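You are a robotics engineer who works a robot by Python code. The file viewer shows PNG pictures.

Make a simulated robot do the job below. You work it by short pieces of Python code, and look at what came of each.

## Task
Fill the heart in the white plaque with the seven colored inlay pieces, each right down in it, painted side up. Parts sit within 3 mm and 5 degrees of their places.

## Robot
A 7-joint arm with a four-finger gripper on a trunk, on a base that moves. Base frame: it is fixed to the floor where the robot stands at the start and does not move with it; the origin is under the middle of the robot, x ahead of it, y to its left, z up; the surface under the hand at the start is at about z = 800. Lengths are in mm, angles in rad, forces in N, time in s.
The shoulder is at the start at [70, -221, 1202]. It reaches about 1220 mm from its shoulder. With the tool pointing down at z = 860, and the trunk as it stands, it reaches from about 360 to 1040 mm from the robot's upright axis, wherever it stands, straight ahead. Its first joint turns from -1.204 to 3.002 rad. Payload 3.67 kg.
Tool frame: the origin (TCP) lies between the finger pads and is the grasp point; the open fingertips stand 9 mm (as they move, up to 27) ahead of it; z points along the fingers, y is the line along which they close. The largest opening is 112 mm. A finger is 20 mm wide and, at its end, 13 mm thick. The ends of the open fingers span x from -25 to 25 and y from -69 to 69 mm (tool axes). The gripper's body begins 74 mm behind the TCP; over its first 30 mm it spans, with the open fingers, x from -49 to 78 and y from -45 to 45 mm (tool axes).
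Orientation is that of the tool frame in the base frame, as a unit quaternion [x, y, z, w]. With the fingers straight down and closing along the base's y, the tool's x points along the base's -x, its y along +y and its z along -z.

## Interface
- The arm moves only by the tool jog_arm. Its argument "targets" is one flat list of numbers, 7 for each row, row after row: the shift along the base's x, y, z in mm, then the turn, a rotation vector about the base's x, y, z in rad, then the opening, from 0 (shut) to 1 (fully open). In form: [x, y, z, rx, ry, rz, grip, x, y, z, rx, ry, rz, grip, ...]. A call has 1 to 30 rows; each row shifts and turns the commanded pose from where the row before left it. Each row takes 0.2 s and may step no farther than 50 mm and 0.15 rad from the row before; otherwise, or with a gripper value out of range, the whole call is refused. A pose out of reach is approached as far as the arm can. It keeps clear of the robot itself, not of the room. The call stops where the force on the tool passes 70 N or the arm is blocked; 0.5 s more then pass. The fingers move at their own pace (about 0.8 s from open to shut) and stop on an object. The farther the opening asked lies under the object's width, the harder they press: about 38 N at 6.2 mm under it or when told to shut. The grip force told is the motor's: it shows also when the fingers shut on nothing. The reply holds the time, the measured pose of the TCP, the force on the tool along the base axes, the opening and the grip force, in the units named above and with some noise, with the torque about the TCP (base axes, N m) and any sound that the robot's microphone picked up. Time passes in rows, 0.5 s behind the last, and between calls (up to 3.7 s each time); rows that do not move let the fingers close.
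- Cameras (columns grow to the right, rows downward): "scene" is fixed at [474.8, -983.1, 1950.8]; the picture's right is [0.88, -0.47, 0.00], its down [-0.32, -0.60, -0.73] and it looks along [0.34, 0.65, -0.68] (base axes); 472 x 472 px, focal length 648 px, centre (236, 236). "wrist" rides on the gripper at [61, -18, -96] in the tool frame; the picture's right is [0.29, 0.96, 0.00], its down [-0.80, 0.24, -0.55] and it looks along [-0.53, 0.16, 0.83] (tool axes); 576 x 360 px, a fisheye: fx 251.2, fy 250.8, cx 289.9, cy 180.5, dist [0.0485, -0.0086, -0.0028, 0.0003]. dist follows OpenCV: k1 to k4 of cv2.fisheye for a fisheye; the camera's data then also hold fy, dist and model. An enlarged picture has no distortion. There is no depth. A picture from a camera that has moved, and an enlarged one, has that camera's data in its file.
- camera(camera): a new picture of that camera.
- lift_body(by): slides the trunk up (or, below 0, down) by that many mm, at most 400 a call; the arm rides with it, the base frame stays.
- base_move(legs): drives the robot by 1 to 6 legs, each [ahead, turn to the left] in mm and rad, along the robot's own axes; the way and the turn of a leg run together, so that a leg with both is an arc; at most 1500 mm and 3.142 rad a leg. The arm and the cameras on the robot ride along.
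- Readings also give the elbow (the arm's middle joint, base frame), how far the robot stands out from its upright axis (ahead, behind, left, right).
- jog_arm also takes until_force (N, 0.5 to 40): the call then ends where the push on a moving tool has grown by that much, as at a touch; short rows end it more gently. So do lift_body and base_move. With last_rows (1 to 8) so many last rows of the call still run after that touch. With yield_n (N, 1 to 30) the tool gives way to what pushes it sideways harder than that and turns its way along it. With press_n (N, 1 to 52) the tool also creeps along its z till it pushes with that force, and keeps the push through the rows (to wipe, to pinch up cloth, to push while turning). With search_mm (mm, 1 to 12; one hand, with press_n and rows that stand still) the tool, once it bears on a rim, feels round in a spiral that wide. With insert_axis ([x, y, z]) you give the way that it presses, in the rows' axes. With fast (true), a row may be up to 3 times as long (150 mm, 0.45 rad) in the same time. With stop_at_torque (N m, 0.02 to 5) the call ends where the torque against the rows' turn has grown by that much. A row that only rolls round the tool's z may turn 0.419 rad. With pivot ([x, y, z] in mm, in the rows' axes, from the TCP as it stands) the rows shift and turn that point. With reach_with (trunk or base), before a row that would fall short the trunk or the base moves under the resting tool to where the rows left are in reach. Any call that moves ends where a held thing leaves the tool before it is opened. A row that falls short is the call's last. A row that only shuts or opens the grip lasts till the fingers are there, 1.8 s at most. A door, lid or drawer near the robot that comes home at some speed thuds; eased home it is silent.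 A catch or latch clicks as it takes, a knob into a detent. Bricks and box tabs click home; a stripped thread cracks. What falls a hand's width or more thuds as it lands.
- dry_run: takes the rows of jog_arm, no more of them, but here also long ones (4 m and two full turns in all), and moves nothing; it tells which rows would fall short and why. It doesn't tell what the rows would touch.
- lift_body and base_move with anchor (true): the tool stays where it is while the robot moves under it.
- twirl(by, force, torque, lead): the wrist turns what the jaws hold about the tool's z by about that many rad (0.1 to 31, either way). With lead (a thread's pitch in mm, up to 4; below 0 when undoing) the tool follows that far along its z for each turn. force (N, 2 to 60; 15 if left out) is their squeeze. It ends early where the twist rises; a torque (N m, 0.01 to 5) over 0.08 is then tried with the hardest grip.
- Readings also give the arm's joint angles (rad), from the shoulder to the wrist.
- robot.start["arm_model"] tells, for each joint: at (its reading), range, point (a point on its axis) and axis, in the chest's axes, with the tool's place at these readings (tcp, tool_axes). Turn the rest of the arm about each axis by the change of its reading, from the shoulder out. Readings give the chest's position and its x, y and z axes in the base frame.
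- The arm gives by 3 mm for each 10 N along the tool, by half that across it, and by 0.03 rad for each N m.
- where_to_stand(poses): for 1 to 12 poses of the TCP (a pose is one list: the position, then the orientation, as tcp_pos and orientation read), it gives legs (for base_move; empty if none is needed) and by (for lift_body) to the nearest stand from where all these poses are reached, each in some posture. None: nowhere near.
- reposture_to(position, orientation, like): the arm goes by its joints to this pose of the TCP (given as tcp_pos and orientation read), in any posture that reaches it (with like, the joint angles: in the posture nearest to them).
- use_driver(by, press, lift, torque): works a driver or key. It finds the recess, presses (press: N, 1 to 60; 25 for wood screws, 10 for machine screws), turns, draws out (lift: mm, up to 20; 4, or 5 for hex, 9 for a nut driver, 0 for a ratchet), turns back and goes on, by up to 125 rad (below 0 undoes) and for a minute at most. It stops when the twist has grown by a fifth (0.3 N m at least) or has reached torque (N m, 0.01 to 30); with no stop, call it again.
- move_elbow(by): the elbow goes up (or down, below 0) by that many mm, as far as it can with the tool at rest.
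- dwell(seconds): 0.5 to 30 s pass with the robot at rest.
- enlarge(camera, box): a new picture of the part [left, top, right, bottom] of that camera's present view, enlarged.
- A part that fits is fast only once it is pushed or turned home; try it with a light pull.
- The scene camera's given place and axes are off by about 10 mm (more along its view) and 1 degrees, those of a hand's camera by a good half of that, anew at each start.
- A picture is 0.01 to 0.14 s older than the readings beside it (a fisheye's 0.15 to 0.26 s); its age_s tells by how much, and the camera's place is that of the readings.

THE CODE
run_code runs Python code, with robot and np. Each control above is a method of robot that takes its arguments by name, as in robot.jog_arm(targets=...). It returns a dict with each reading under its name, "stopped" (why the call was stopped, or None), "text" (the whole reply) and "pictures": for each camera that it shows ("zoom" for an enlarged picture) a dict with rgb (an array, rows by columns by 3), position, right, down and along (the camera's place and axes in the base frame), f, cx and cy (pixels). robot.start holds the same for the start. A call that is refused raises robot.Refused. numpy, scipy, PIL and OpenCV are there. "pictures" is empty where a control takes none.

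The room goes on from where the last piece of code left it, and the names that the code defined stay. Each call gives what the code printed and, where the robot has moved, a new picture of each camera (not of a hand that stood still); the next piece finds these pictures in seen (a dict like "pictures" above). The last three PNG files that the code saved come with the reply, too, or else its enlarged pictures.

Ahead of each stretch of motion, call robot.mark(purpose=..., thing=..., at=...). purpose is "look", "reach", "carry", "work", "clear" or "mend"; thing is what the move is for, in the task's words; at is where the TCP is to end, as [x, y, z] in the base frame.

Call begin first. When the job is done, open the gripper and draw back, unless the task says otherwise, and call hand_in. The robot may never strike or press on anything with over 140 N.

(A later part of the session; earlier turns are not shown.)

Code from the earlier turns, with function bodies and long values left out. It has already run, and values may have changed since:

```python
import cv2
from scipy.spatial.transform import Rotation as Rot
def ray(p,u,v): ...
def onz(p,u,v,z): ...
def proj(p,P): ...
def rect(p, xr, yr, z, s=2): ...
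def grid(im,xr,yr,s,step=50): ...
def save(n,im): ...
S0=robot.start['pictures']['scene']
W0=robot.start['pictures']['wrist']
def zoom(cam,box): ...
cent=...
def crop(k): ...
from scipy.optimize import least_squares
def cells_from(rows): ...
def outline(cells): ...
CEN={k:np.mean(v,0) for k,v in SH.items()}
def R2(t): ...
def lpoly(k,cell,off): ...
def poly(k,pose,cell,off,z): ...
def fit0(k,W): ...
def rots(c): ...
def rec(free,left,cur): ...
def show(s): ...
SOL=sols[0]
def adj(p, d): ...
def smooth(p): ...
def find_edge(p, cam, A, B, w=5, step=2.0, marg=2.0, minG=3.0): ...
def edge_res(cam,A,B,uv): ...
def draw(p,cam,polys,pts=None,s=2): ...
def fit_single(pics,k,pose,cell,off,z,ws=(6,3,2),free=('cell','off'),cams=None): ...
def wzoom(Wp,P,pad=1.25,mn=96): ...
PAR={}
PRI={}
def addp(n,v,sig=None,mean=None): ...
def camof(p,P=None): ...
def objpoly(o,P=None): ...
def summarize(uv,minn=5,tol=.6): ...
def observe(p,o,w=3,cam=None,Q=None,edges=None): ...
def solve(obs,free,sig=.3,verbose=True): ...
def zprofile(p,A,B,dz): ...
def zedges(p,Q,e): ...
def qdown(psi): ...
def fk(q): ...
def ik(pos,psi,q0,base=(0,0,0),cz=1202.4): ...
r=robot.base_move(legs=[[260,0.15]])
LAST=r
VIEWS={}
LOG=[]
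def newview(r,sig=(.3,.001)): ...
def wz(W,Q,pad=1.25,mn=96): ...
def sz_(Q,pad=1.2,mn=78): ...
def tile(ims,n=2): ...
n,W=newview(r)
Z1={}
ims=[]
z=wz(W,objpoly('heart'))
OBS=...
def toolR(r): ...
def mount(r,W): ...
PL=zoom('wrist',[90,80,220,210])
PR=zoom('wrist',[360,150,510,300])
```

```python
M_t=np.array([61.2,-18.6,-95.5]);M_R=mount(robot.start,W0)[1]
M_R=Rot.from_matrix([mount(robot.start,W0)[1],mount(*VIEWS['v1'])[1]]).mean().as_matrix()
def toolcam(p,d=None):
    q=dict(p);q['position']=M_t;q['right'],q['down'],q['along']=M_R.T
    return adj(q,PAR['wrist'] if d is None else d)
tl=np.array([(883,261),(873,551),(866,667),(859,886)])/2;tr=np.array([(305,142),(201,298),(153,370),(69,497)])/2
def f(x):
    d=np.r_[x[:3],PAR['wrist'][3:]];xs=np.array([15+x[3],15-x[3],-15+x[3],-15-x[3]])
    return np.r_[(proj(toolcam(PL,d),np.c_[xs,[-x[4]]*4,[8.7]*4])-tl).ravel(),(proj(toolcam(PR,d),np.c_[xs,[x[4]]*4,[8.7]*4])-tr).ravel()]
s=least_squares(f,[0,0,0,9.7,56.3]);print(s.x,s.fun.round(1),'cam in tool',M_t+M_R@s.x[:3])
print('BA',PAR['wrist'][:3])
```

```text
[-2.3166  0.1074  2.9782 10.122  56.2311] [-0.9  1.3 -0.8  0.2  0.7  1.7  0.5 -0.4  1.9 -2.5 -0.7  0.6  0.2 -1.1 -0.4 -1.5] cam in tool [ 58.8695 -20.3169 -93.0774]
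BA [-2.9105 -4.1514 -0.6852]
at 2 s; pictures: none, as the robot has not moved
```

```python
PRI['wrist']=(np.r_[s.x[:3],0,0,0],np.array([1.5,1.5,1.5,.009,.009,.009]))
r_=solve(OBS,list(PAR),verbose=['wrist','ztop','zh','cell','p_orange'])
# grasp plan in heart cells (col,row), hand turn relative to the plaque, piece turn, width in cells
GP={'orange':((5.5,2),0,0.556,2),'red':((3,3.5),0,-.679,1),'green':((4.53,3),-1,-.554,3),'purple':((1.47,3.5),-1,-1.673,2),
    'pink':((1.47,.5),-1,-2.37,2),'blue':((-.53,1.5),-1,2.078,2),'yellow':((4.5,-.53),0,.533,2)}
def wrap(a): return (a+np.pi)%(2*np.pi)-np.pi
def h2w(c,r):
    return PAR['p_heart'][:2]+R2(PAR['p_heart'][2])@((np.array([c,-r])-CEN['heart'])*PAR['cell'][0])
def target(k):
    q,cs=SOL[k];m=np.mean(list(cs),0);return np.r_[h2w(m[0],-m[1]),PAR['p_heart'][2]+q*np.pi/2]
def plan(k):
    (c,r),hq,dl,w=GP[k];T=target(k);g=h2w(c,r);psi=PAR['p_heart'][2]+np.pi/2+hq*np.pi/2
    P=PAR['p_'+k];d=T[2]-P[2];sym={'orange':np.pi,'red':np.pi,'green':np.pi,'yellow':np.pi/2}.get(k,2*np.pi)
    d=d-np.round((d-dl)/sym)*sym
    return P[:2]+R2(-d)@(g-T[:2]),psi-d,g,psi,d
for k in GP: print(k,[np.round(a,2) for a in plan(k)])
def pose_from_cam(W):
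    R=np.c_[W['right'],W['down'],W['along']];U,_,Vt=np.linalg.svd(R);R=U@Vt@M_R.T
    return W['position']-R@M_t,R
def Rdown(psi): return Rot.from_quat(qdown(psi)).as_matrix()
def psi_of(R,near):
    a=np.arctan2(-R[1,0],-R[0,0]);return near+wrap(a-near)
CUR={'psi':.15,'g':1.0}
def cur():
    W=robot.camera(camera='wrist')['pictures']['wrist'];p,R=pose_from_cam(W);CUR['psi']=psi_of(R,CUR['psi']);return p,R,CUR['psi']
def path_rows(p0,R0,psi0,ctrl,psi1,g0,g1,tilt=None,vmax=42,wmax=.135,rot_span=(0,1),g_span=(0,1),nmin=2):
    # Bezier through control points, eased in and out
    C=np.vstack([p0]+[np.array(c,float) for c in ctrl])
    def bez(t):
        P=C[None].repeat(len(t),0)
        while P.shape[1]>1: P=P[:,:-1]*(1-t)[:,None,None]+P[:,1:]*t[:,None,None]
        return P[:,0]
    tt=np.linspace(0,1,400);B=bez(tt);sl=np.r_[0,np.cumsum(np.linalg.norm(np.diff(B,axis=0),axis=1))]+tt*1e-6
    e0=Rot.from_matrix(R0@Rdown(psi0).T).as_rotvec();e1=np.zeros(3) if tilt is None else np.array(tilt)
    for n in range(nmin,31):
        u=np.linspace(0,1,n+1);vv=np.minimum(1,np.minimum(np.arange(n)+.6,n-np.arange(n)-.4)/2.2);s=np.r_[0,np.cumsum(vv)]/vv.sum()
        P=bez(np.interp(s*sl[-1],sl,tt));a=np.clip((s-rot_span[0])/(rot_span[1]-rot_span[0]),0,1)
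        Rs=[Rot.from_rotvec(e0*(1-x)+e1*x)*Rot.from_matrix(Rdown(psi0+(psi1-psi0)*x)) for x in a]
        dP=np.diff(P,axis=0);dR=np.array([(Rs[i+1]*Rs[i].inv()).as_rotvec() for i in range(n)])
        if np.linalg.norm(dP,axis=1).max()<=vmax and np.linalg.norm(dR,axis=1).max()<=wmax: break
    G=g0+(g1-g0)*np.clip((s[1:]-g_span[0])/(g_span[1]-g_span[0]),0,1)
    return np.c_[dP,dR,G]
def jog(rows,**kw):
    global LAST
    r=robot.jog_arm(targets=[float(x) for x in np.array(rows).ravel()],**kw);LAST=r;CUR['g']=float(np.array(rows)[-1][6])
    p,R,psi=cur();LOG.append((r,p,R))
    print('t',r['clock'],'tcp',r['tcp_pos'],'cam-tcp',p.round(2),'psi',round(psi,4),'lean',Rot.from_matrix(R@Rdown(psi).T).as_rotvec()[:2].round(4),'F',r['contact_force'],'T',r['torque'],'gap',r['finger_gap'],r['grip_force'],'stop',r['stopped'],'j7',r['joint angles'][6])
    ex=[l for l in r['text'].split('\n') if l.split(':')[0] not in ('clock','tcp_pos','orientation','contact_force','torque','finger_gap','grip_force','joint angles','elbow','trunk travel left (down, up)','robot x, y, heading','stands out','chest position','chest axes')]
    if ex: print(ex)
    return r
p,R,psi=cur();g,ps,_,_,_=plan('orange');tg=np.r_[g,885]
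rows=path_rows(p,R,psi,[np.r_[g,960],tg],ps,1,.63);print(rows.round(2))
print(robot.dry_run(targets=rows.ravel().tolist())['text'])
robot.mark(purpose='reach',thing='orange inlay piece',at=[*g,843])
CUR['psi']=ps;r=jog(rows);print(tg,ps)
```

```text
rms 0.58 399
wrist [-2.5103 -0.592   2.7256 -0.0063  0.0043  0.0059] +- [1.4607 1.4432 1.4681 0.0009 0.0014 0.0017]
cell [28.0131] +- [0.0581]
ztop [825.3726] +- [1.6079]
zh [820.0677] +- [1.8616]
p_orange [991.7833 199.7226  -0.3951] +- [1.6693 1.665  0.0021]
orange [array([991.78, 199.72]), np.float64(-0.4), array([1101.99, -293.32]), np.float64(0.16), np.float64(0.56)]
red [array([875.5 ,  99.32]), np.float64(0.84), array([1049.15, -231.04]), np.float64(0.16), np.float64(-0.68)]
green [array([996.1 ,  70.01]), np.float64(-0.85), array([1069.94, -271.06]), np.float64(-1.41), np.float64(-0.55)]
purple [array([787.41,  34.33]), np.float64(0.27), array([1042.19, -188.75]), np.float64(-1.41), np.float64(-1.67)]
pink [array([777.7 , 304.28]), np.float64(0.96), array([1125.11, -175.1 ]), np.float64(-1.41), np.float64(-2.37)]
blue [array([945.81, 372.61]), np.float64(-3.49), array([1088.37, -124.36]), np.float64(-1.41), np.float64(2.08)]
yellow [array([855.44, 185.72]), np.float64(-0.37), array([1167.37, -254.16]), np.float64(0.16), np.float64(0.53)]
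[[  7.55  -3.46  -5.53   0.     0.    -0.02   0.98]
 [ 19.8   -9.07 -15.29   0.     0.    -0.07   0.94]
 [ 26.2  -11.99 -22.54   0.     0.    -0.09   0.88]
 [ 24.44 -11.19 -24.81   0.     0.    -0.09   0.82]
 [ 21.54  -9.86 -27.85   0.     0.    -0.09   0.75]
 [ 16.3   -7.46 -31.8    0.     0.    -0.09   0.69]
 [  6.1   -2.79 -25.67   0.     0.    -0.07   0.65]
 [  0.53  -0.24  -9.96   0.     0.    -0.02   0.63]]
every row is in reach
t 4.8 tcp [990.9, 199.7, 886.1] cam-tcp [991.47 199.61 885.94] psi -0.3948 lean [ 0.0008 -0.0023] F [-0.6, 0.5, 0.4] T [0.03, 0.05, -0.01] gap 70.8 0.1 stop None j7 -1.431
["joints allow a turn about the tool's z of: [4.887, -1.571]"]
[991.7833 199.7226 885.    ] -0.39512817836394176
at 5 s; pictures: scene, wrist
```

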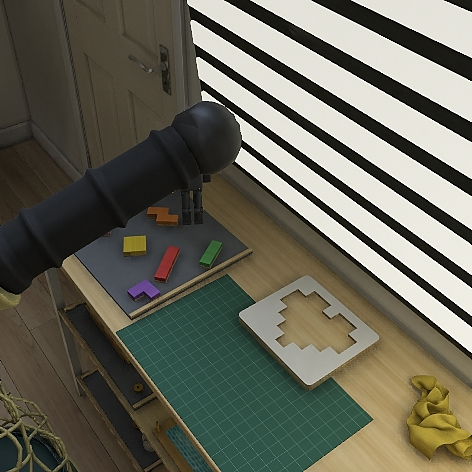

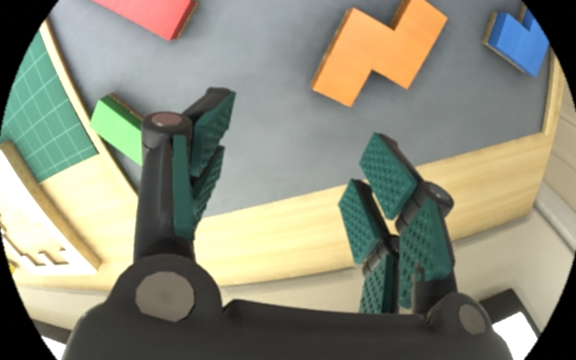

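```python
Zt2=zoom('scene',[70,160,250,320]);Zt2['cam']='scene'
Zp2=zoom('scene',[230,260,390,400]);Zp2['cam']='scene'
save('a.png',np.hstack([draw(Zt2,camof(Zt2),[objpoly(k) for k in cent]),draw(Zp2,camof(Zp2),[objpoly('heart')])]))
n,W=newview(LAST)
xr=(780,1100);yr=(0,480)
save('b.png',grid(rect(camof(W),xr,yr,PAR['ztop'][0],2),xr,yr,2))
print(LAST['text'])
```

```text
clock: 4.8
tcp_pos: [990.9, 199.7, 886.1]
orientation: [0.197, 0.98, 0.002, 0.0]
contact_force: [-0.6, 0.5, 0.4]
torque: [0.03, 0.05, -0.01]
finger_gap: 70.8
grip_force: 0.1
joint angles: [1.937, 0.187, 0.873, 1.611, 1.979, 0.969, -1.431]
elbow: [855.1, -186.7, 1364.9]
joints allow a turn about the tool's z of: [4.887, -1.571]
trunk travel left (down, up): [-650.0, 190.0]
robot x, y, heading: [262.3, 18.2, 0.15]
stands out: [812.0, 280.0, 300.0, 379.0]
chest position: [258.8, 18.9, 1201.8]
chest axes: [[0.9888, 0.1492, -0.0003], [-0.1492, 0.9888, 0.0003], [0.0003, -0.0002, 1.0]]
at 5 s; pictures: a.png, b.png
```

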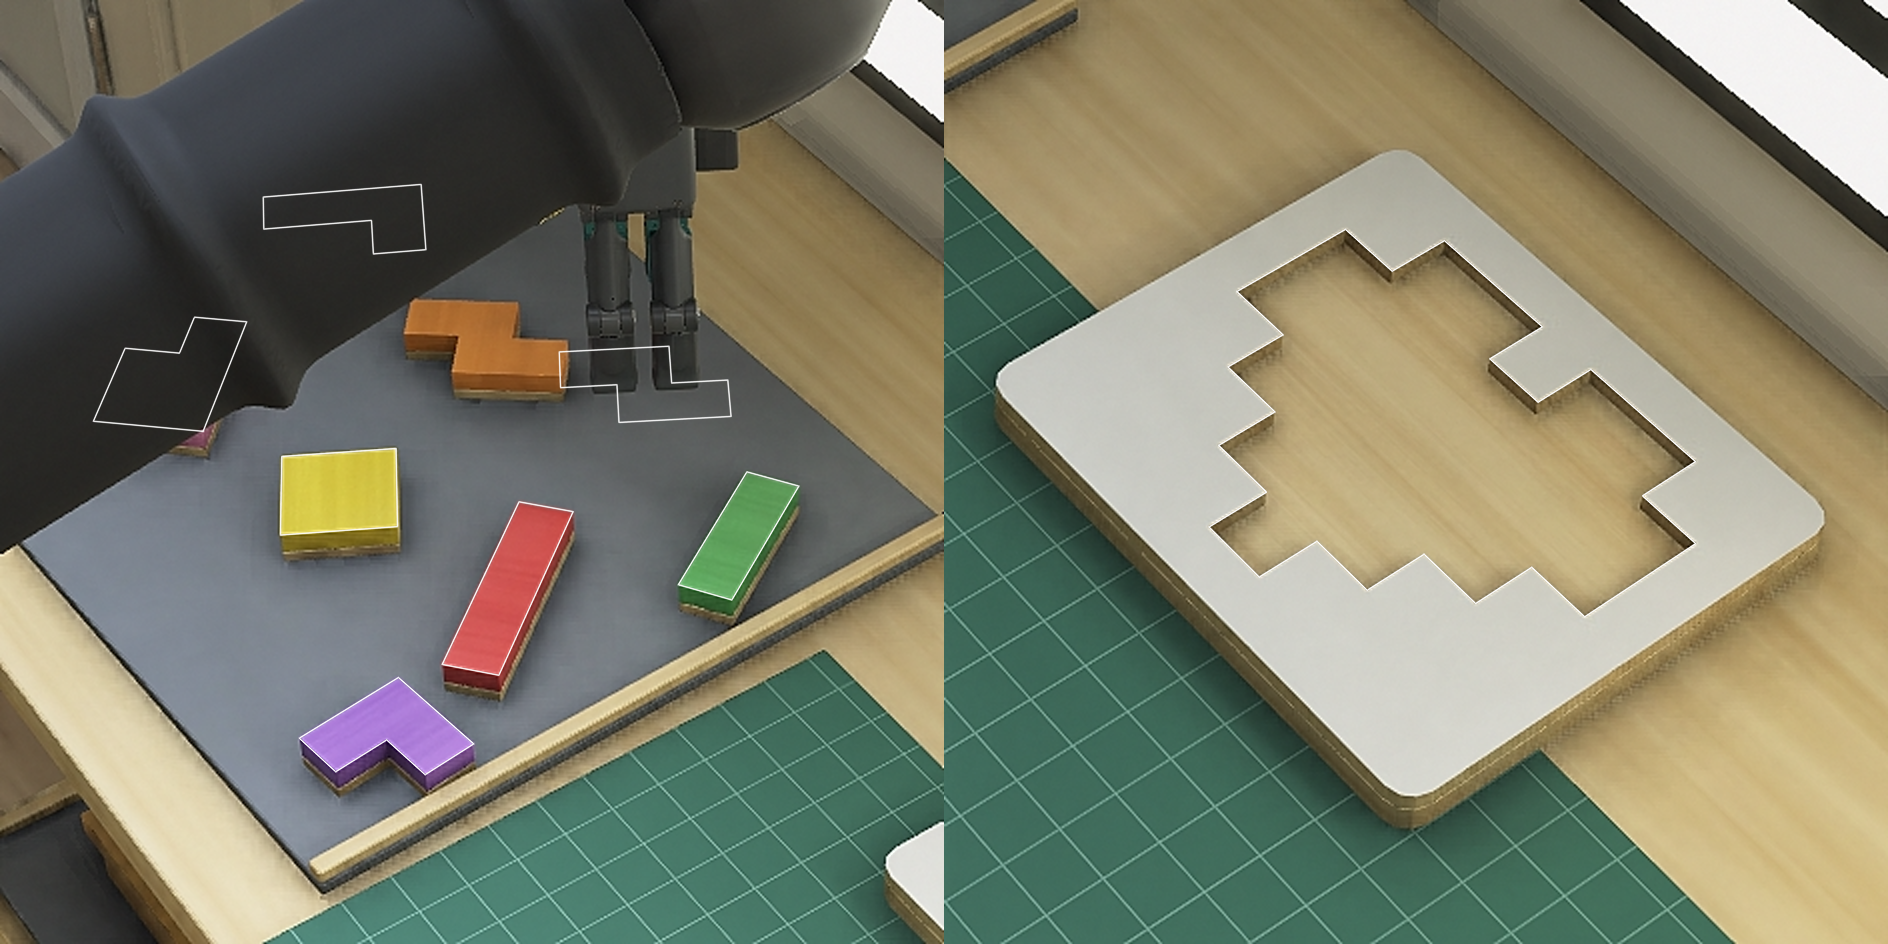

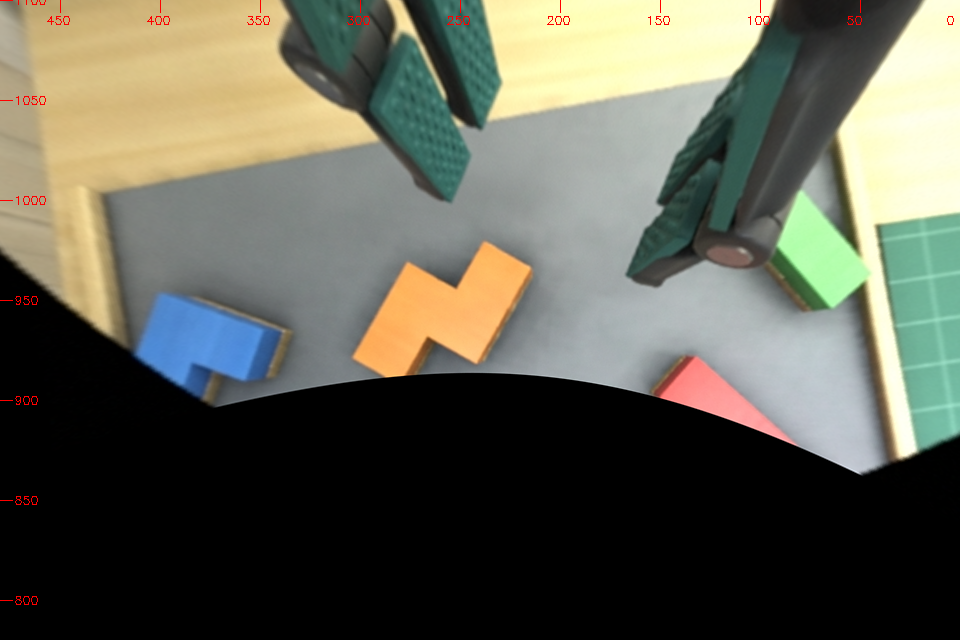

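```python
def objpoly(o,P=None):
    P=P or PAR
    if o.startswith('heart'):
        Q=poly('heart',P['p_'+o],P['cell'][0],P['offh'][0],P['zh'][0])
        Q[:,2]+=(Q[:,:2]-P['p_'+o][:2])@P['tilt'];return Q
    return poly(o.split('#')[0],P['p_'+o],P['cell'][0],P['offp'][0],P['ztop'][0])
def retire(k,new):
    global OBS
    addp('p_'+new,PAR['p_'+k]);OBS=[(p,new if o==k else o,e,uv,w) for p,o,e,uv,w in OBS]
retire('orange','orange#0')
PAR['p_orange']=np.array([944.,259,-.50])
def fitobs(z,k,ws=(30,15,6,3),free=('z',)):
    x,e,m,ob=fit_single([z],k,PAR['p_'+k],PAR['cell'][0],PAR['offp'][0],PAR['ztop'][0],ws=ws,free=free,cams=[camof(z)])
    print(k,z['cam'],'d',(x[:3]-PAR['p_'+k]).round(3),'z',x[5].round(2),'err',round(e,2),m)
    Q=poly(k,x[:3],*x[3:]);z['Q']=Q;z['x']=x
    return draw(z,camof(z),[Q],np.vstack([o[2] for o in ob]),s=1)
zo=wz(W,objpoly('orange'),1.15);im1=fitobs(zo,'orange');PAR['p_orange']=zo['x'][:3].copy()
zs=sz_(objpoly('orange'));im2=fitobs(zs,'orange',(8,4,3),())
zb=wz(W,objpoly('blue'),1.1);im3=fitobs(zb,'blue',(12,6,3))
zg=wz(W,objpoly('green'),1.1);im4=fitobs(zg,'green',(12,6,3))
zr=wz(W,objpoly('red'),1.1);im5=fitobs(zr,'red',(12,6,3))
PF=zoom('wrist',[190,70,420,300])
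save('a.png',tile([im1,im2,im3,im4,im5],3));save('b.png',cv2.resize(PF['rgb'],None,fx=2,fy=2,interpolation=cv2.INTER_CUBIC))
```

```text
orange wrist d [-0.154  0.208 -0.018] z 826.11 err 0.16 128
orange scene d [ 2.445  3.107 -0.011] z 825.37 err 0.23 72
blue wrist d [0.001 0.231 0.   ] z 826.84 err 0.19 100
green wrist d [-0.212  0.822 -0.001] z 826.3 err 0.13 65
red wrist d [-0.258  1.125 -0.001] z 826.79 err 0.17 132
at 5 s; pictures: a.png, b.png
```

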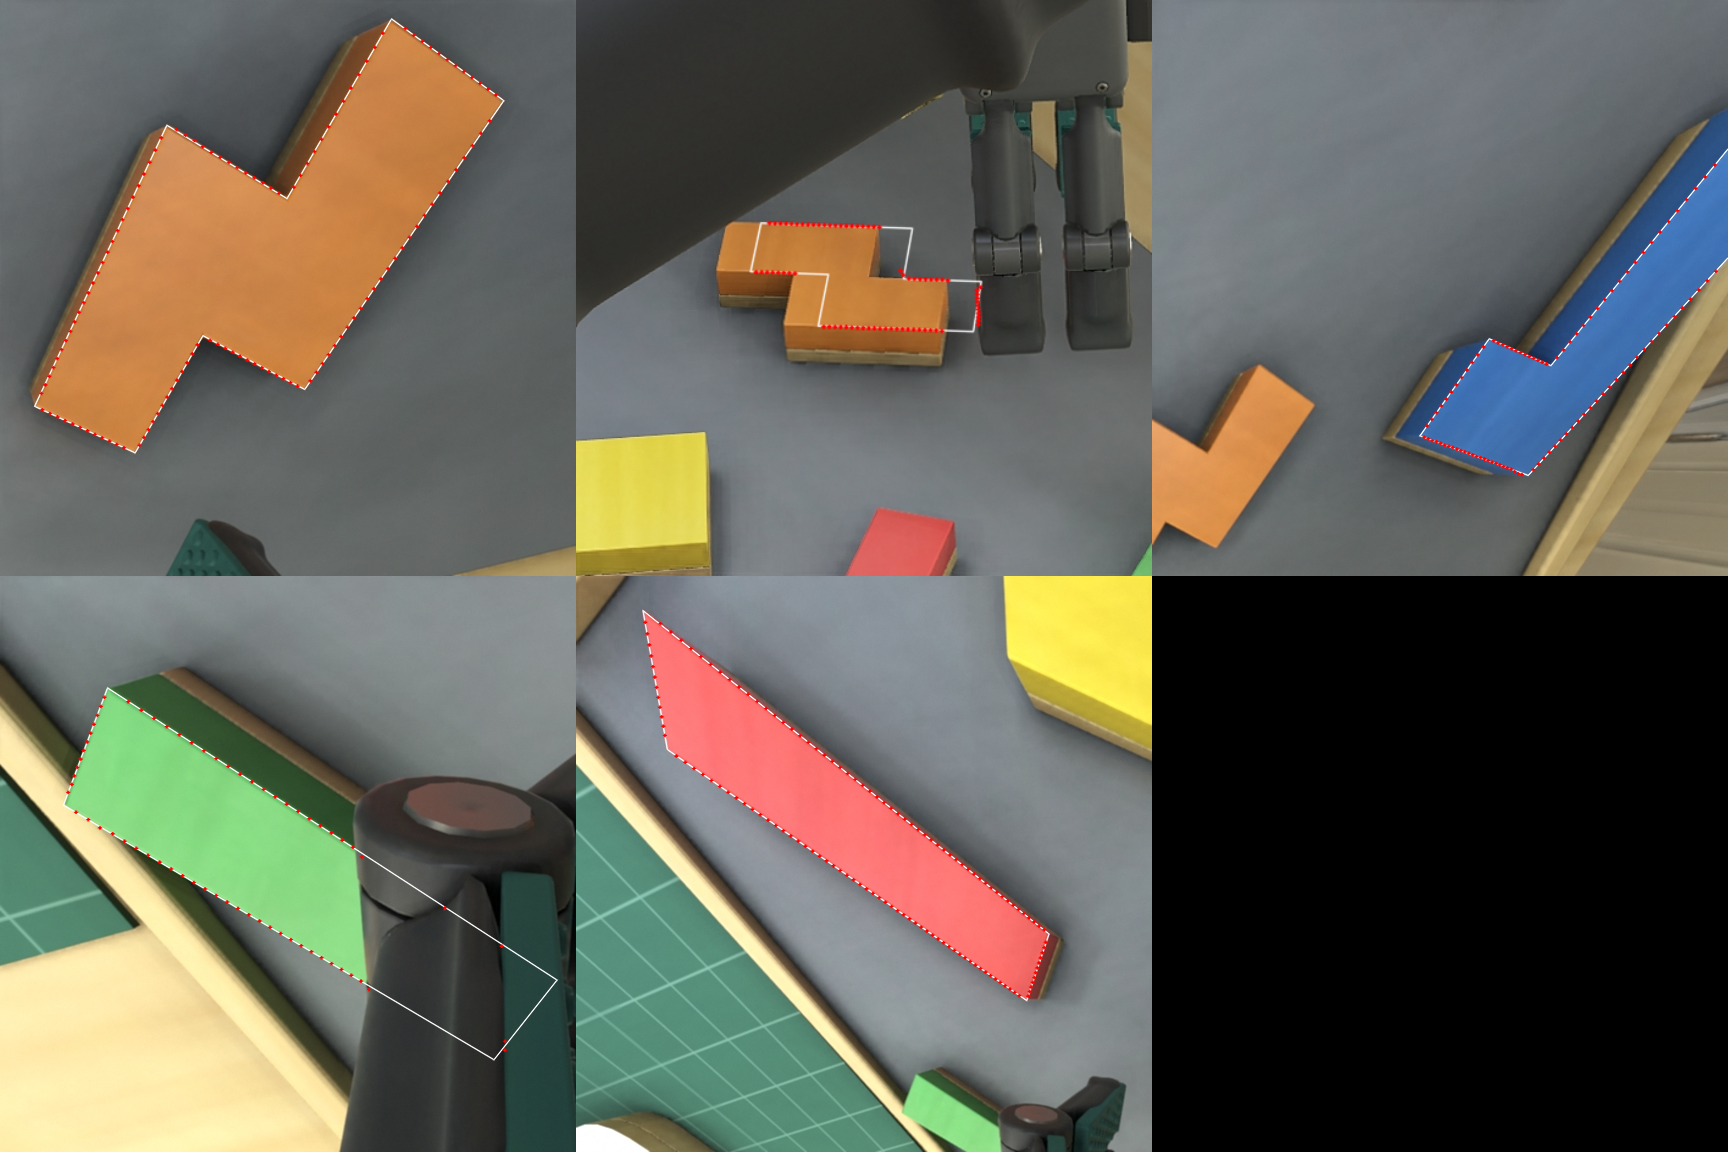

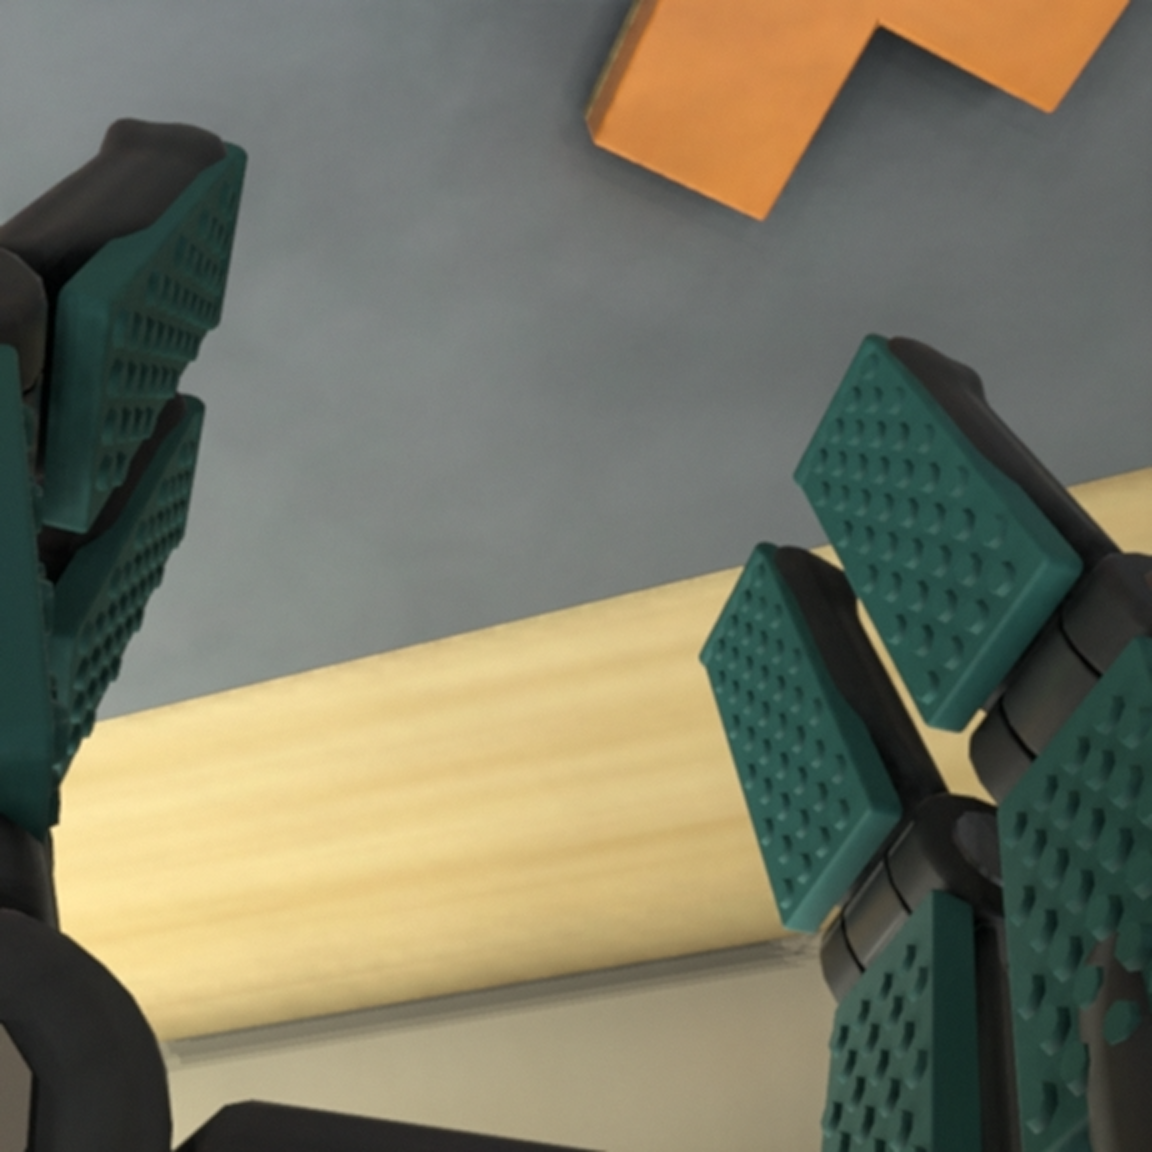

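```python
for z,k in [(zb,'blue'),(zg,'green'),(zr,'red')]: OBS+=observe(z,k,3,Q=z['Q'])
tp=np.array([(247,150),(219,325),(205,402),(872,333),(793,477),(761,542),(698,657)])/2
def tipfit(p,uv,sel,gap):
    def f(x):
        xs=np.array([25.1,4.9,-4.9,-25.1]);P=np.r_[np.c_[xs,[-x[0]]*4,[x[1]]*4],np.c_[xs,[x[0]]*4,[x[1]]*4]][sel]+[x[2],x[3],0]
        return (proj(toolcam(p),P)-uv).ravel()
    s=least_squares(f,[gap/2,20,0,0]);print('halfgap,tip z,dx,dy',s.x.round(2),'res',np.abs(s.fun).max().round(1));return s.x
tipfit(PF,tp,[0,1,2,4,5,6,7],70.8)
r=robot.dwell(seconds=1.0);LAST=r;print(r['clock'],r['tcp_pos'],r['contact_force'])
n,W=newview(r);print(pose_from_cam(W)[0])
Zt2=zoom('scene',[70,160,250,320]);Zt2['cam']='scene'
save('a.png',draw(Zt2,camof(Zt2),[objpoly(k) for k in cent]))
```

```text
halfgap,tip z,dx,dy [35.82 23.15  0.56 -0.09] res 1.0
5.8 [990.8, 199.7, 886.1] [0.3, -0.3, -0.3]
[991.3487 199.61   885.9301]
at 6 s; pictures: scene, wrist, a.png
```

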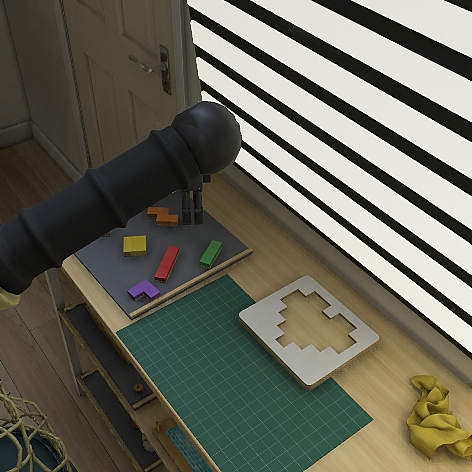

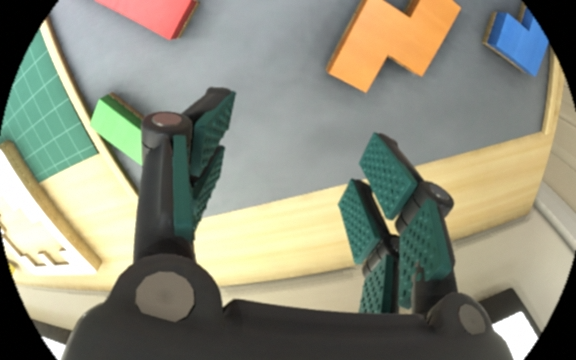

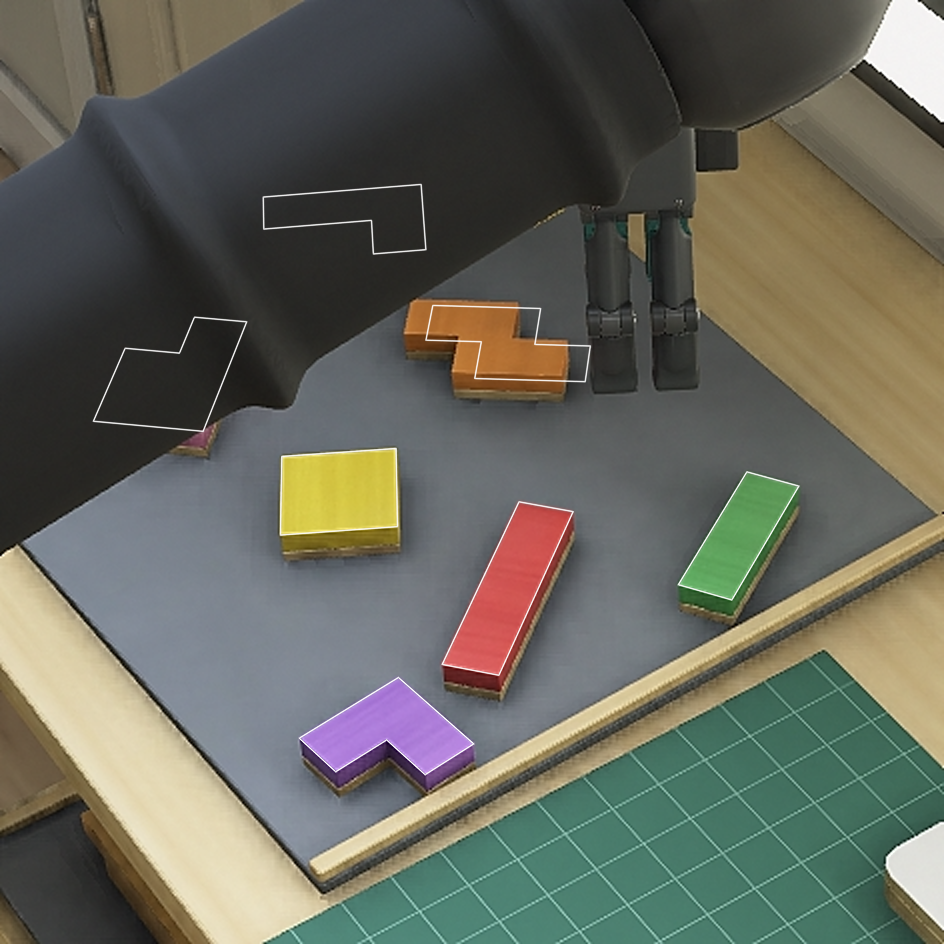

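```python
def tipz(gap): return 27-53+np.sqrt(53**2-(gap/2-16.2)**2)
PAR['p_orange']=np.array([936.,269,-.47])
zs=sz_(objpoly('orange'));im2=fitobs(zs,'orange',(12,8,4,3),());PAR['p_orange']=zs['x'][:3].copy()
zo=wz(W,objpoly('orange'),1.15);im1=fitobs(zo,'orange',(15,8,4,3))
OBS+=observe(zs,'orange',3,Q=zs['Q'])+observe(zo,'orange',3,Q=zo['Q'])
for k in ['blue','green','red']:
    z=wz(W,objpoly(k),1.1);fitobs(z,k,(12,6,3));OBS+=observe(z,k,3,Q=z['Q'])
save('a.png',tile([im1,im2]))
r_=solve(OBS,list(PAR))
```

```text
orange scene d [-0.415 -0.404 -0.059] z 825.37 err 0.18 126
orange wrist d [-0.51   1.324  0.001] z 825.42 err 0.13 121
blue wrist d [-0.465  0.552  0.002] z 826.05 err 0.23 100
green wrist d [-0.597  1.248 -0.002] z 826.15 err 0.16 65
red wrist d [-0.658  1.362 -0.001] z 826.2 err 0.17 132
rms 0.61 491
scene [  9.6531 -14.3567  18.2499   0.0072   0.0032  -0.0102] +- [1.6242 1.4015 1.8645 0.0004 0.0011 0.001 ]
wrist [-2.5794  0.5898  3.5653 -0.0067  0.0062  0.0047] +- [0.7821 1.0463 1.3013 0.0006 0.0009 0.0013]
cell [27.9572] +- [0.0328]
offp [-0.4099] +- [0.0131]
offh [0.4063] +- [0.0203]
ztop [826.0501] +- [1.4991]
zh [821.7825] +- [1.7119]
tilt [-0.0135 -0.0025] +- [0.0006 0.0006]
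p_blue [915.2629 391.9895  -1.9123] +- [0.9745 0.9231 0.0017]
p_pink [786.4072 310.8491  -2.177 ] +- [0.8986 0.8529 0.0017]
p_yellow [829.7982 197.0043  -0.3695] +- [0.7952 0.7793 0.0019]
p_orange [936.5838 269.5517  -0.5261] +- [0.8607 0.8355 0.0016]
p_red [876.8114 100.3657  -2.2981] +- [0.7298 0.7292 0.0016]
p_green [987.6465  82.5101   0.7181] +- [0.7363 0.7408 0.0019]
p_purple [793.0322  41.2921  -1.3039] +- [0.7023 0.7109 0.0022]
p_heart [1091.7138 -223.0308   -1.4061] +- [0.8134 0.9082 0.0014]
v0 [ 0.057  -0.2464  0.697   0.0005 -0.0003  0.0004] +- [0.2925 0.2274 0.2498 0.0006 0.0006 0.0005]
v1 [ 0.057   0.5029 -0.9647 -0.0005 -0.0012 -0.0004] +- [0.2747 0.2616 0.1855 0.0007 0.0006 0.0006]
v2 [ 0.1007 -0.5417  0.195  -0.0008  0.0005 -0.0002] +- [0.2201 0.1956 0.1968 0.0007 0.0006 0.0005]
p_orange#0 [992.8232 200.8036  -0.3937] +- [0.8206 0.8002 0.0016]
v3 [-0.2252  0.3045  0.0961  0.0007  0.001   0.0003] +- [0.2194 0.1958 0.1965 0.0007 0.0006 0.0005]
at 6 s; pictures: a.png
```

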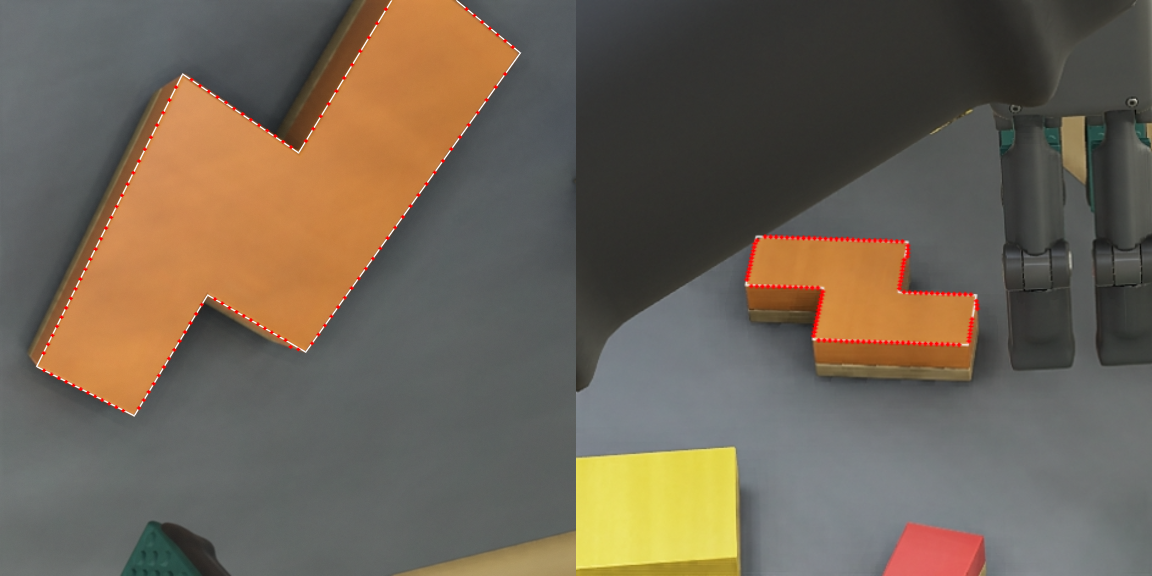

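```python
for v in ('v1','v2'): PRI[v]=(np.zeros(6),np.array([1.5]*3+[.003]*3))
PRI['v3']=(np.zeros(6),np.array([.15]*3+[.0004]*3));PRI['v0']=PRI['v3']
r_=solve(OBS,list(PAR),verbose=['wrist','ztop','zh','cell','p_orange','v0','v1','v2','v3'])
def still(n,g): return np.tile([0,0,0,0,0,0,g],(n,1))
p,R,psi=cur();g,ps,_,_,_=plan('orange');tg=np.r_[g,864]
rows=path_rows(p,R,psi,[np.r_[g,885],tg],ps,CUR['g'],.61,vmax=30)
robot.mark(purpose='reach',thing='orange inlay piece',at=[*g,844])
CUR['psi']=ps;r=jog(np.vstack([rows,still(2,.61)]));print(tg,ps)
def check(k,ws=(15,8,4,3),add=True,pad=1.15):
    global OBS
    n,W=newview(LAST,(.15,.0004))
    z=wz(W,objpoly(k),pad);im=fitobs(z,k,ws)
    if add: OBS+=observe(z,k,3,Q=z['Q'])
    return W,z,im
W,z,im=check('orange');save('a.png',im)
```

```text
rms 0.58 491
wrist [-0.3776  0.0682  3.2632 -0.006   0.0072  0.0044] +- [1.0763 1.3844 1.4347 0.0004 0.001  0.0014]
cell [28.0399] +- [0.0338]
ztop [825.6118] +- [1.4949]
zh [821.1004] +- [1.7073]
p_orange [935.9547 272.2405  -0.5255] +- [1.4578 1.1419 0.0018]
v0 [ 0.0166 -0.1275  0.0796 -0.0001 -0.0004  0.    ] +- [0.1494 0.1396 0.1459 0.0004 0.0003 0.0003]
v1 [ 0.589   1.4784 -0.9703 -0.0012 -0.0019 -0.0009] +- [0.6163 0.4785 0.2142 0.0008 0.0006 0.0004]
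v2 [ 0.3274 -0.777  -0.0019 -0.0017 -0.0001 -0.0006] +- [0.2179 0.1681 0.162  0.0007 0.0005 0.0004]
v3 [-0.0063  0.1201 -0.067   0.0001  0.0004  0.    ] +- [0.1484 0.1404 0.1449 0.0004 0.0003 0.0003]
t 7.4 tcp [934.7, 271.9, 863.3] cam-tcp [936.02 272.18 864.68] psi -0.5252 lean [-0.0034 -0.0004] F [-0.9, 0.2, 1.0] T [-0.01, -0.02, 0.02] gap 68.6 0.1 stop None j7 -1.173
['mean force: [0.12, 0.31, 0.2]', "joints allow a turn about the tool's z of: [4.712, -1.92]"]
[935.9547 272.2405 864.    ] -0.5254960144767407
orange wrist d [ 1.224 -0.435  0.001] z 825.35 err 0.28 128
at 7 s; pictures: scene, wrist, a.png
```

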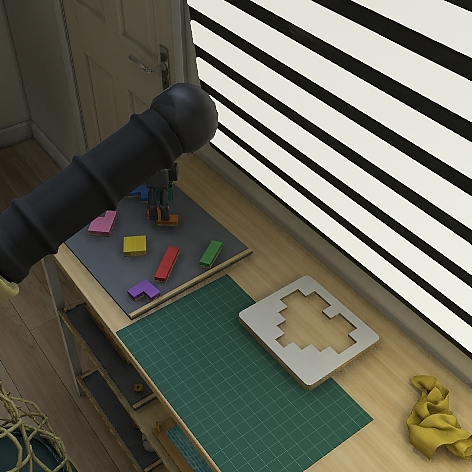

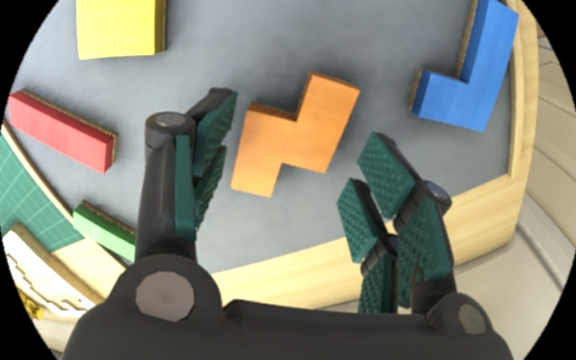

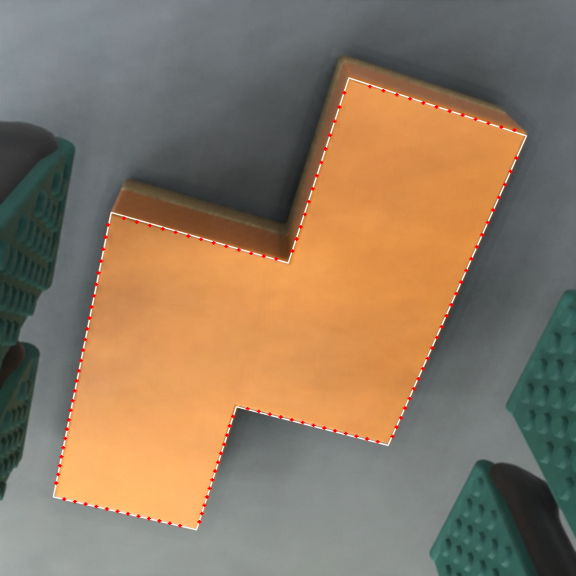

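```python
for k in ['blue','green','red','yellow']:
    z=wz(W,objpoly(k),1.1);fitobs(z,k,(15,8,4,3));OBS+=observe(z,k,3,Q=z['Q'])
for v in ('v0','v3','v4'): PRI[v]=(np.zeros(6),np.array([.5]*3+[.0015]*3))
r_=solve(OBS,list(PAR),verbose=['wrist','ztop','zh','cell','p_orange','v0','v1','v2','v3','v4'])
def fingercal():
    def f(x):
        d=np.r_[x[:3],PAR['wrist'][3:]];xs=np.array([15+x[3],15-x[3],-15+x[3],-15-x[3]])
        P=np.r_[np.c_[xs,[-x[5]]*4,[x[6]]*4],np.c_[xs,[x[5]]*4,[x[6]]*4]][[0,1,2,4,5,6,7]]
        return np.r_[(proj(toolcam(PL,d),np.c_[xs,[-x[4]]*4,[8.7]*4])-tl).ravel(),(proj(toolcam(PR,d),np.c_[xs,[x[4]]*4,[8.7]*4])-tr).ravel(),(proj(toolcam(PF,d),P)-tp).ravel()]
    s=least_squares(f,[0,0,0,10,56.3,35.6,23]);print(s.x,np.abs(s.fun).max().round(1));return s.x
fc=fingercal()
for r,p,R in LOG: print(p-r['tcp_pos'])
```

```text
blue wrist d [ 0.643 -0.339 -0.001] z 825.99 err 0.22 130
green wrist d [1.251 0.698 0.007] z 826.22 err 0.17 83
red wrist d [ 1.49  -0.108  0.004] z 825.98 err 0.13 132
yellow wrist d [ 1.236 -0.286  0.001] z 825.96 err 0.04 73
rms 0.66 545
wrist [-2.4848  0.3416  3.4338 -0.0063  0.0065  0.0052] +- [1.1745 1.3038 1.3958 0.0009 0.0014 0.002 ]
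cell [28.0013] +- [0.0535]
ztop [825.9864] +- [1.5424]
zh [821.6733] +- [1.7409]
p_orange [936.4417 269.7323  -0.5261] +- [1.2914 1.2262 0.0022]
v0 [ 0.223  -0.2924  0.2895 -0.0001 -0.0005 -0.0005] +- [0.4719 0.3807 0.4451 0.0009 0.0009 0.0008]
v1 [ 0.5354  0.8141 -1.2543 -0.001  -0.0018 -0.0016] +- [0.6547 0.6259 0.3728 0.0011 0.0009 0.0009]
v2 [ 0.218  -0.3978  0.0645 -0.0016  0.0005 -0.0012] +- [0.3883 0.3208 0.3427 0.001  0.0009 0.0009]
v3 [-0.3626  0.5618  0.0858  0.0008  0.0016 -0.0002] +- [0.3636 0.3148 0.338  0.0009 0.0008 0.0008]
v4 [ 0.0372 -0.2896 -0.1925 -0.0002 -0.0006  0.0015] +- [0.3681 0.3596 0.3269 0.0009 0.0008 0.0008]
[-2.8001  0.0287  2.9912 10.0791 56.2719 35.7728 22.8126] 2.0
[ 0.5697 -0.0895 -0.1559]
[1.32   0.2826 1.3781]
at 7 s; pictures: 077_zoom.png, 078_zoom.png, 079_zoom.png
```

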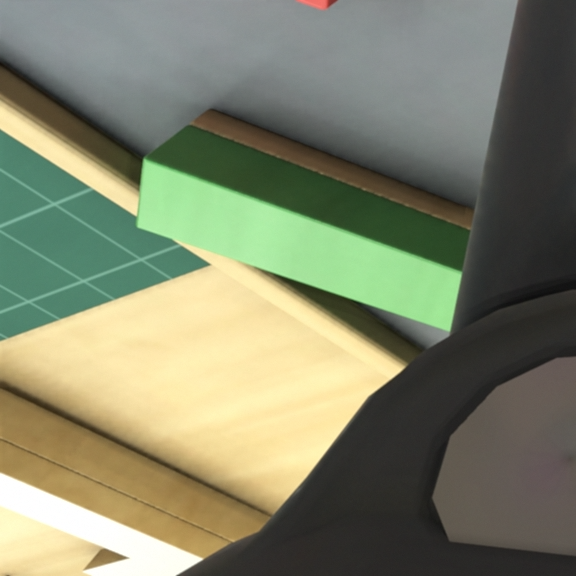

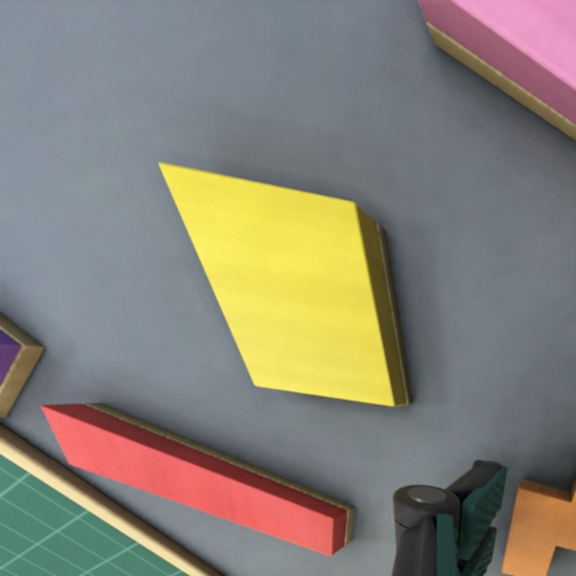

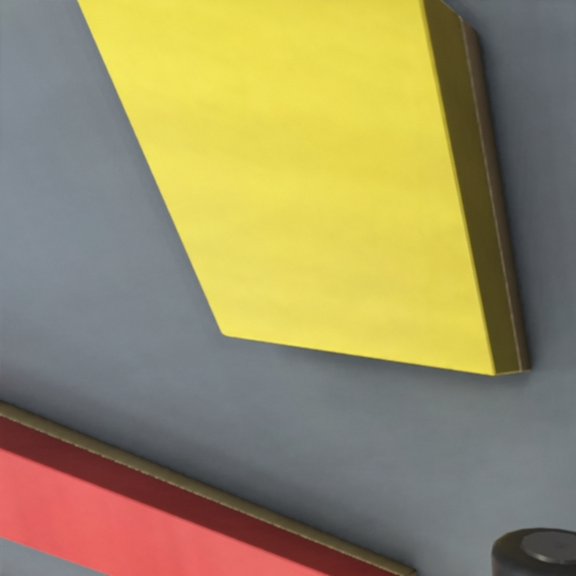

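```python
PRI['wrist']=(np.r_[fc[:3],0,0,0],np.array([.4,.4,.4,.009,.009,.009]))
r_=solve(OBS,list(PAR),verbose=['wrist','ztop','zh','cell','p_orange','v4'])
def tipz(gap): return 26.8-53+np.sqrt(53**2-(gap/2-16.3)**2)
def truetool(W):
    c=camof(W);t=toolcam(W)
    Rc=np.c_[c['right'],c['down'],c['along']];Rm=np.c_[t['right'],t['down'],t['along']]
    R=Rc@Rm.T;return c['position']-R@t['position'],R,psi_of(R,CUR['psi'])
def width(k): return GP[k][3]*PAR['cell'][0]+2*PAR['offp'][0]
def grab(k,W,depth=7.5,squeeze=5.):
    p,R,psi=truetool(W);g,ps,_,_,_=plan(k);tg=np.r_[g,PAR['ztop'][0]-depth+tipz(width(k))]
    print('from',p.round(2),round(psi,4),'to',tg.round(2),round(ps,4))
    rows=path_rows(p,R,psi,[np.r_[g,p[2]-5],tg],ps,CUR['g'],CUR['g'],vmax=10,nmin=3,rot_span=(0,.7));gc=(width(k)-squeeze)/112
    robot.mark(purpose='reach',thing=k+' inlay piece',at=tg.tolist())
    return jog(np.vstack([rows,still(1,CUR['g']),still(3,gc)]))
r=grab('orange',W)
n,W=newview(r,(.5,.0015));z=wz(W,objpoly('orange'),1.3);im=fitobs(z,'orange',(10,5,3))
zs=sz_(objpoly('orange'),mn=60);save('a.png',tile([im,zs['rgb']]))
```

```text
rms 0.66 545
wrist [-2.7993  0.0583  3.0327 -0.0063  0.0068  0.0047] +- [0.3913 0.395  0.3974 0.0009 0.0012 0.0017]
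cell [27.9974] +- [0.045]
ztop [826.1891] +- [0.5828]
zh [821.8692] +- [1.0135]
p_orange [935.9359 269.4995  -0.5256] +- [0.5427 0.5391 0.0019]
v4 [-0.0287 -0.2611 -0.1824 -0.0002 -0.0006  0.0015] +- [0.3338 0.3213 0.3252 0.0009 0.0008 0.0008]
from [935.71 272.16 864.7 ] -0.5268 to [935.94 269.5  844.28] -0.5256
t 9.4 tcp [937.1, 269.9, 843.9] cam-tcp [936.53 269.66 843.41] psi -0.5269 lean [-0.0015  0.0003] F [-0.4, -0.4, 0.4] T [0.04, -0.03, 0.03] gap 55.3 26.2 stop None j7 -1.169
['mean force: [-0.17, 0.05, 0.27]', "joints allow a turn about the tool's z of: [4.712, -1.92]"]
orange wrist d [ 0.772 -0.031 -0.   ] z 824.9 err 0.4 124
at 9 s; pictures: scene, wrist, a.png
```

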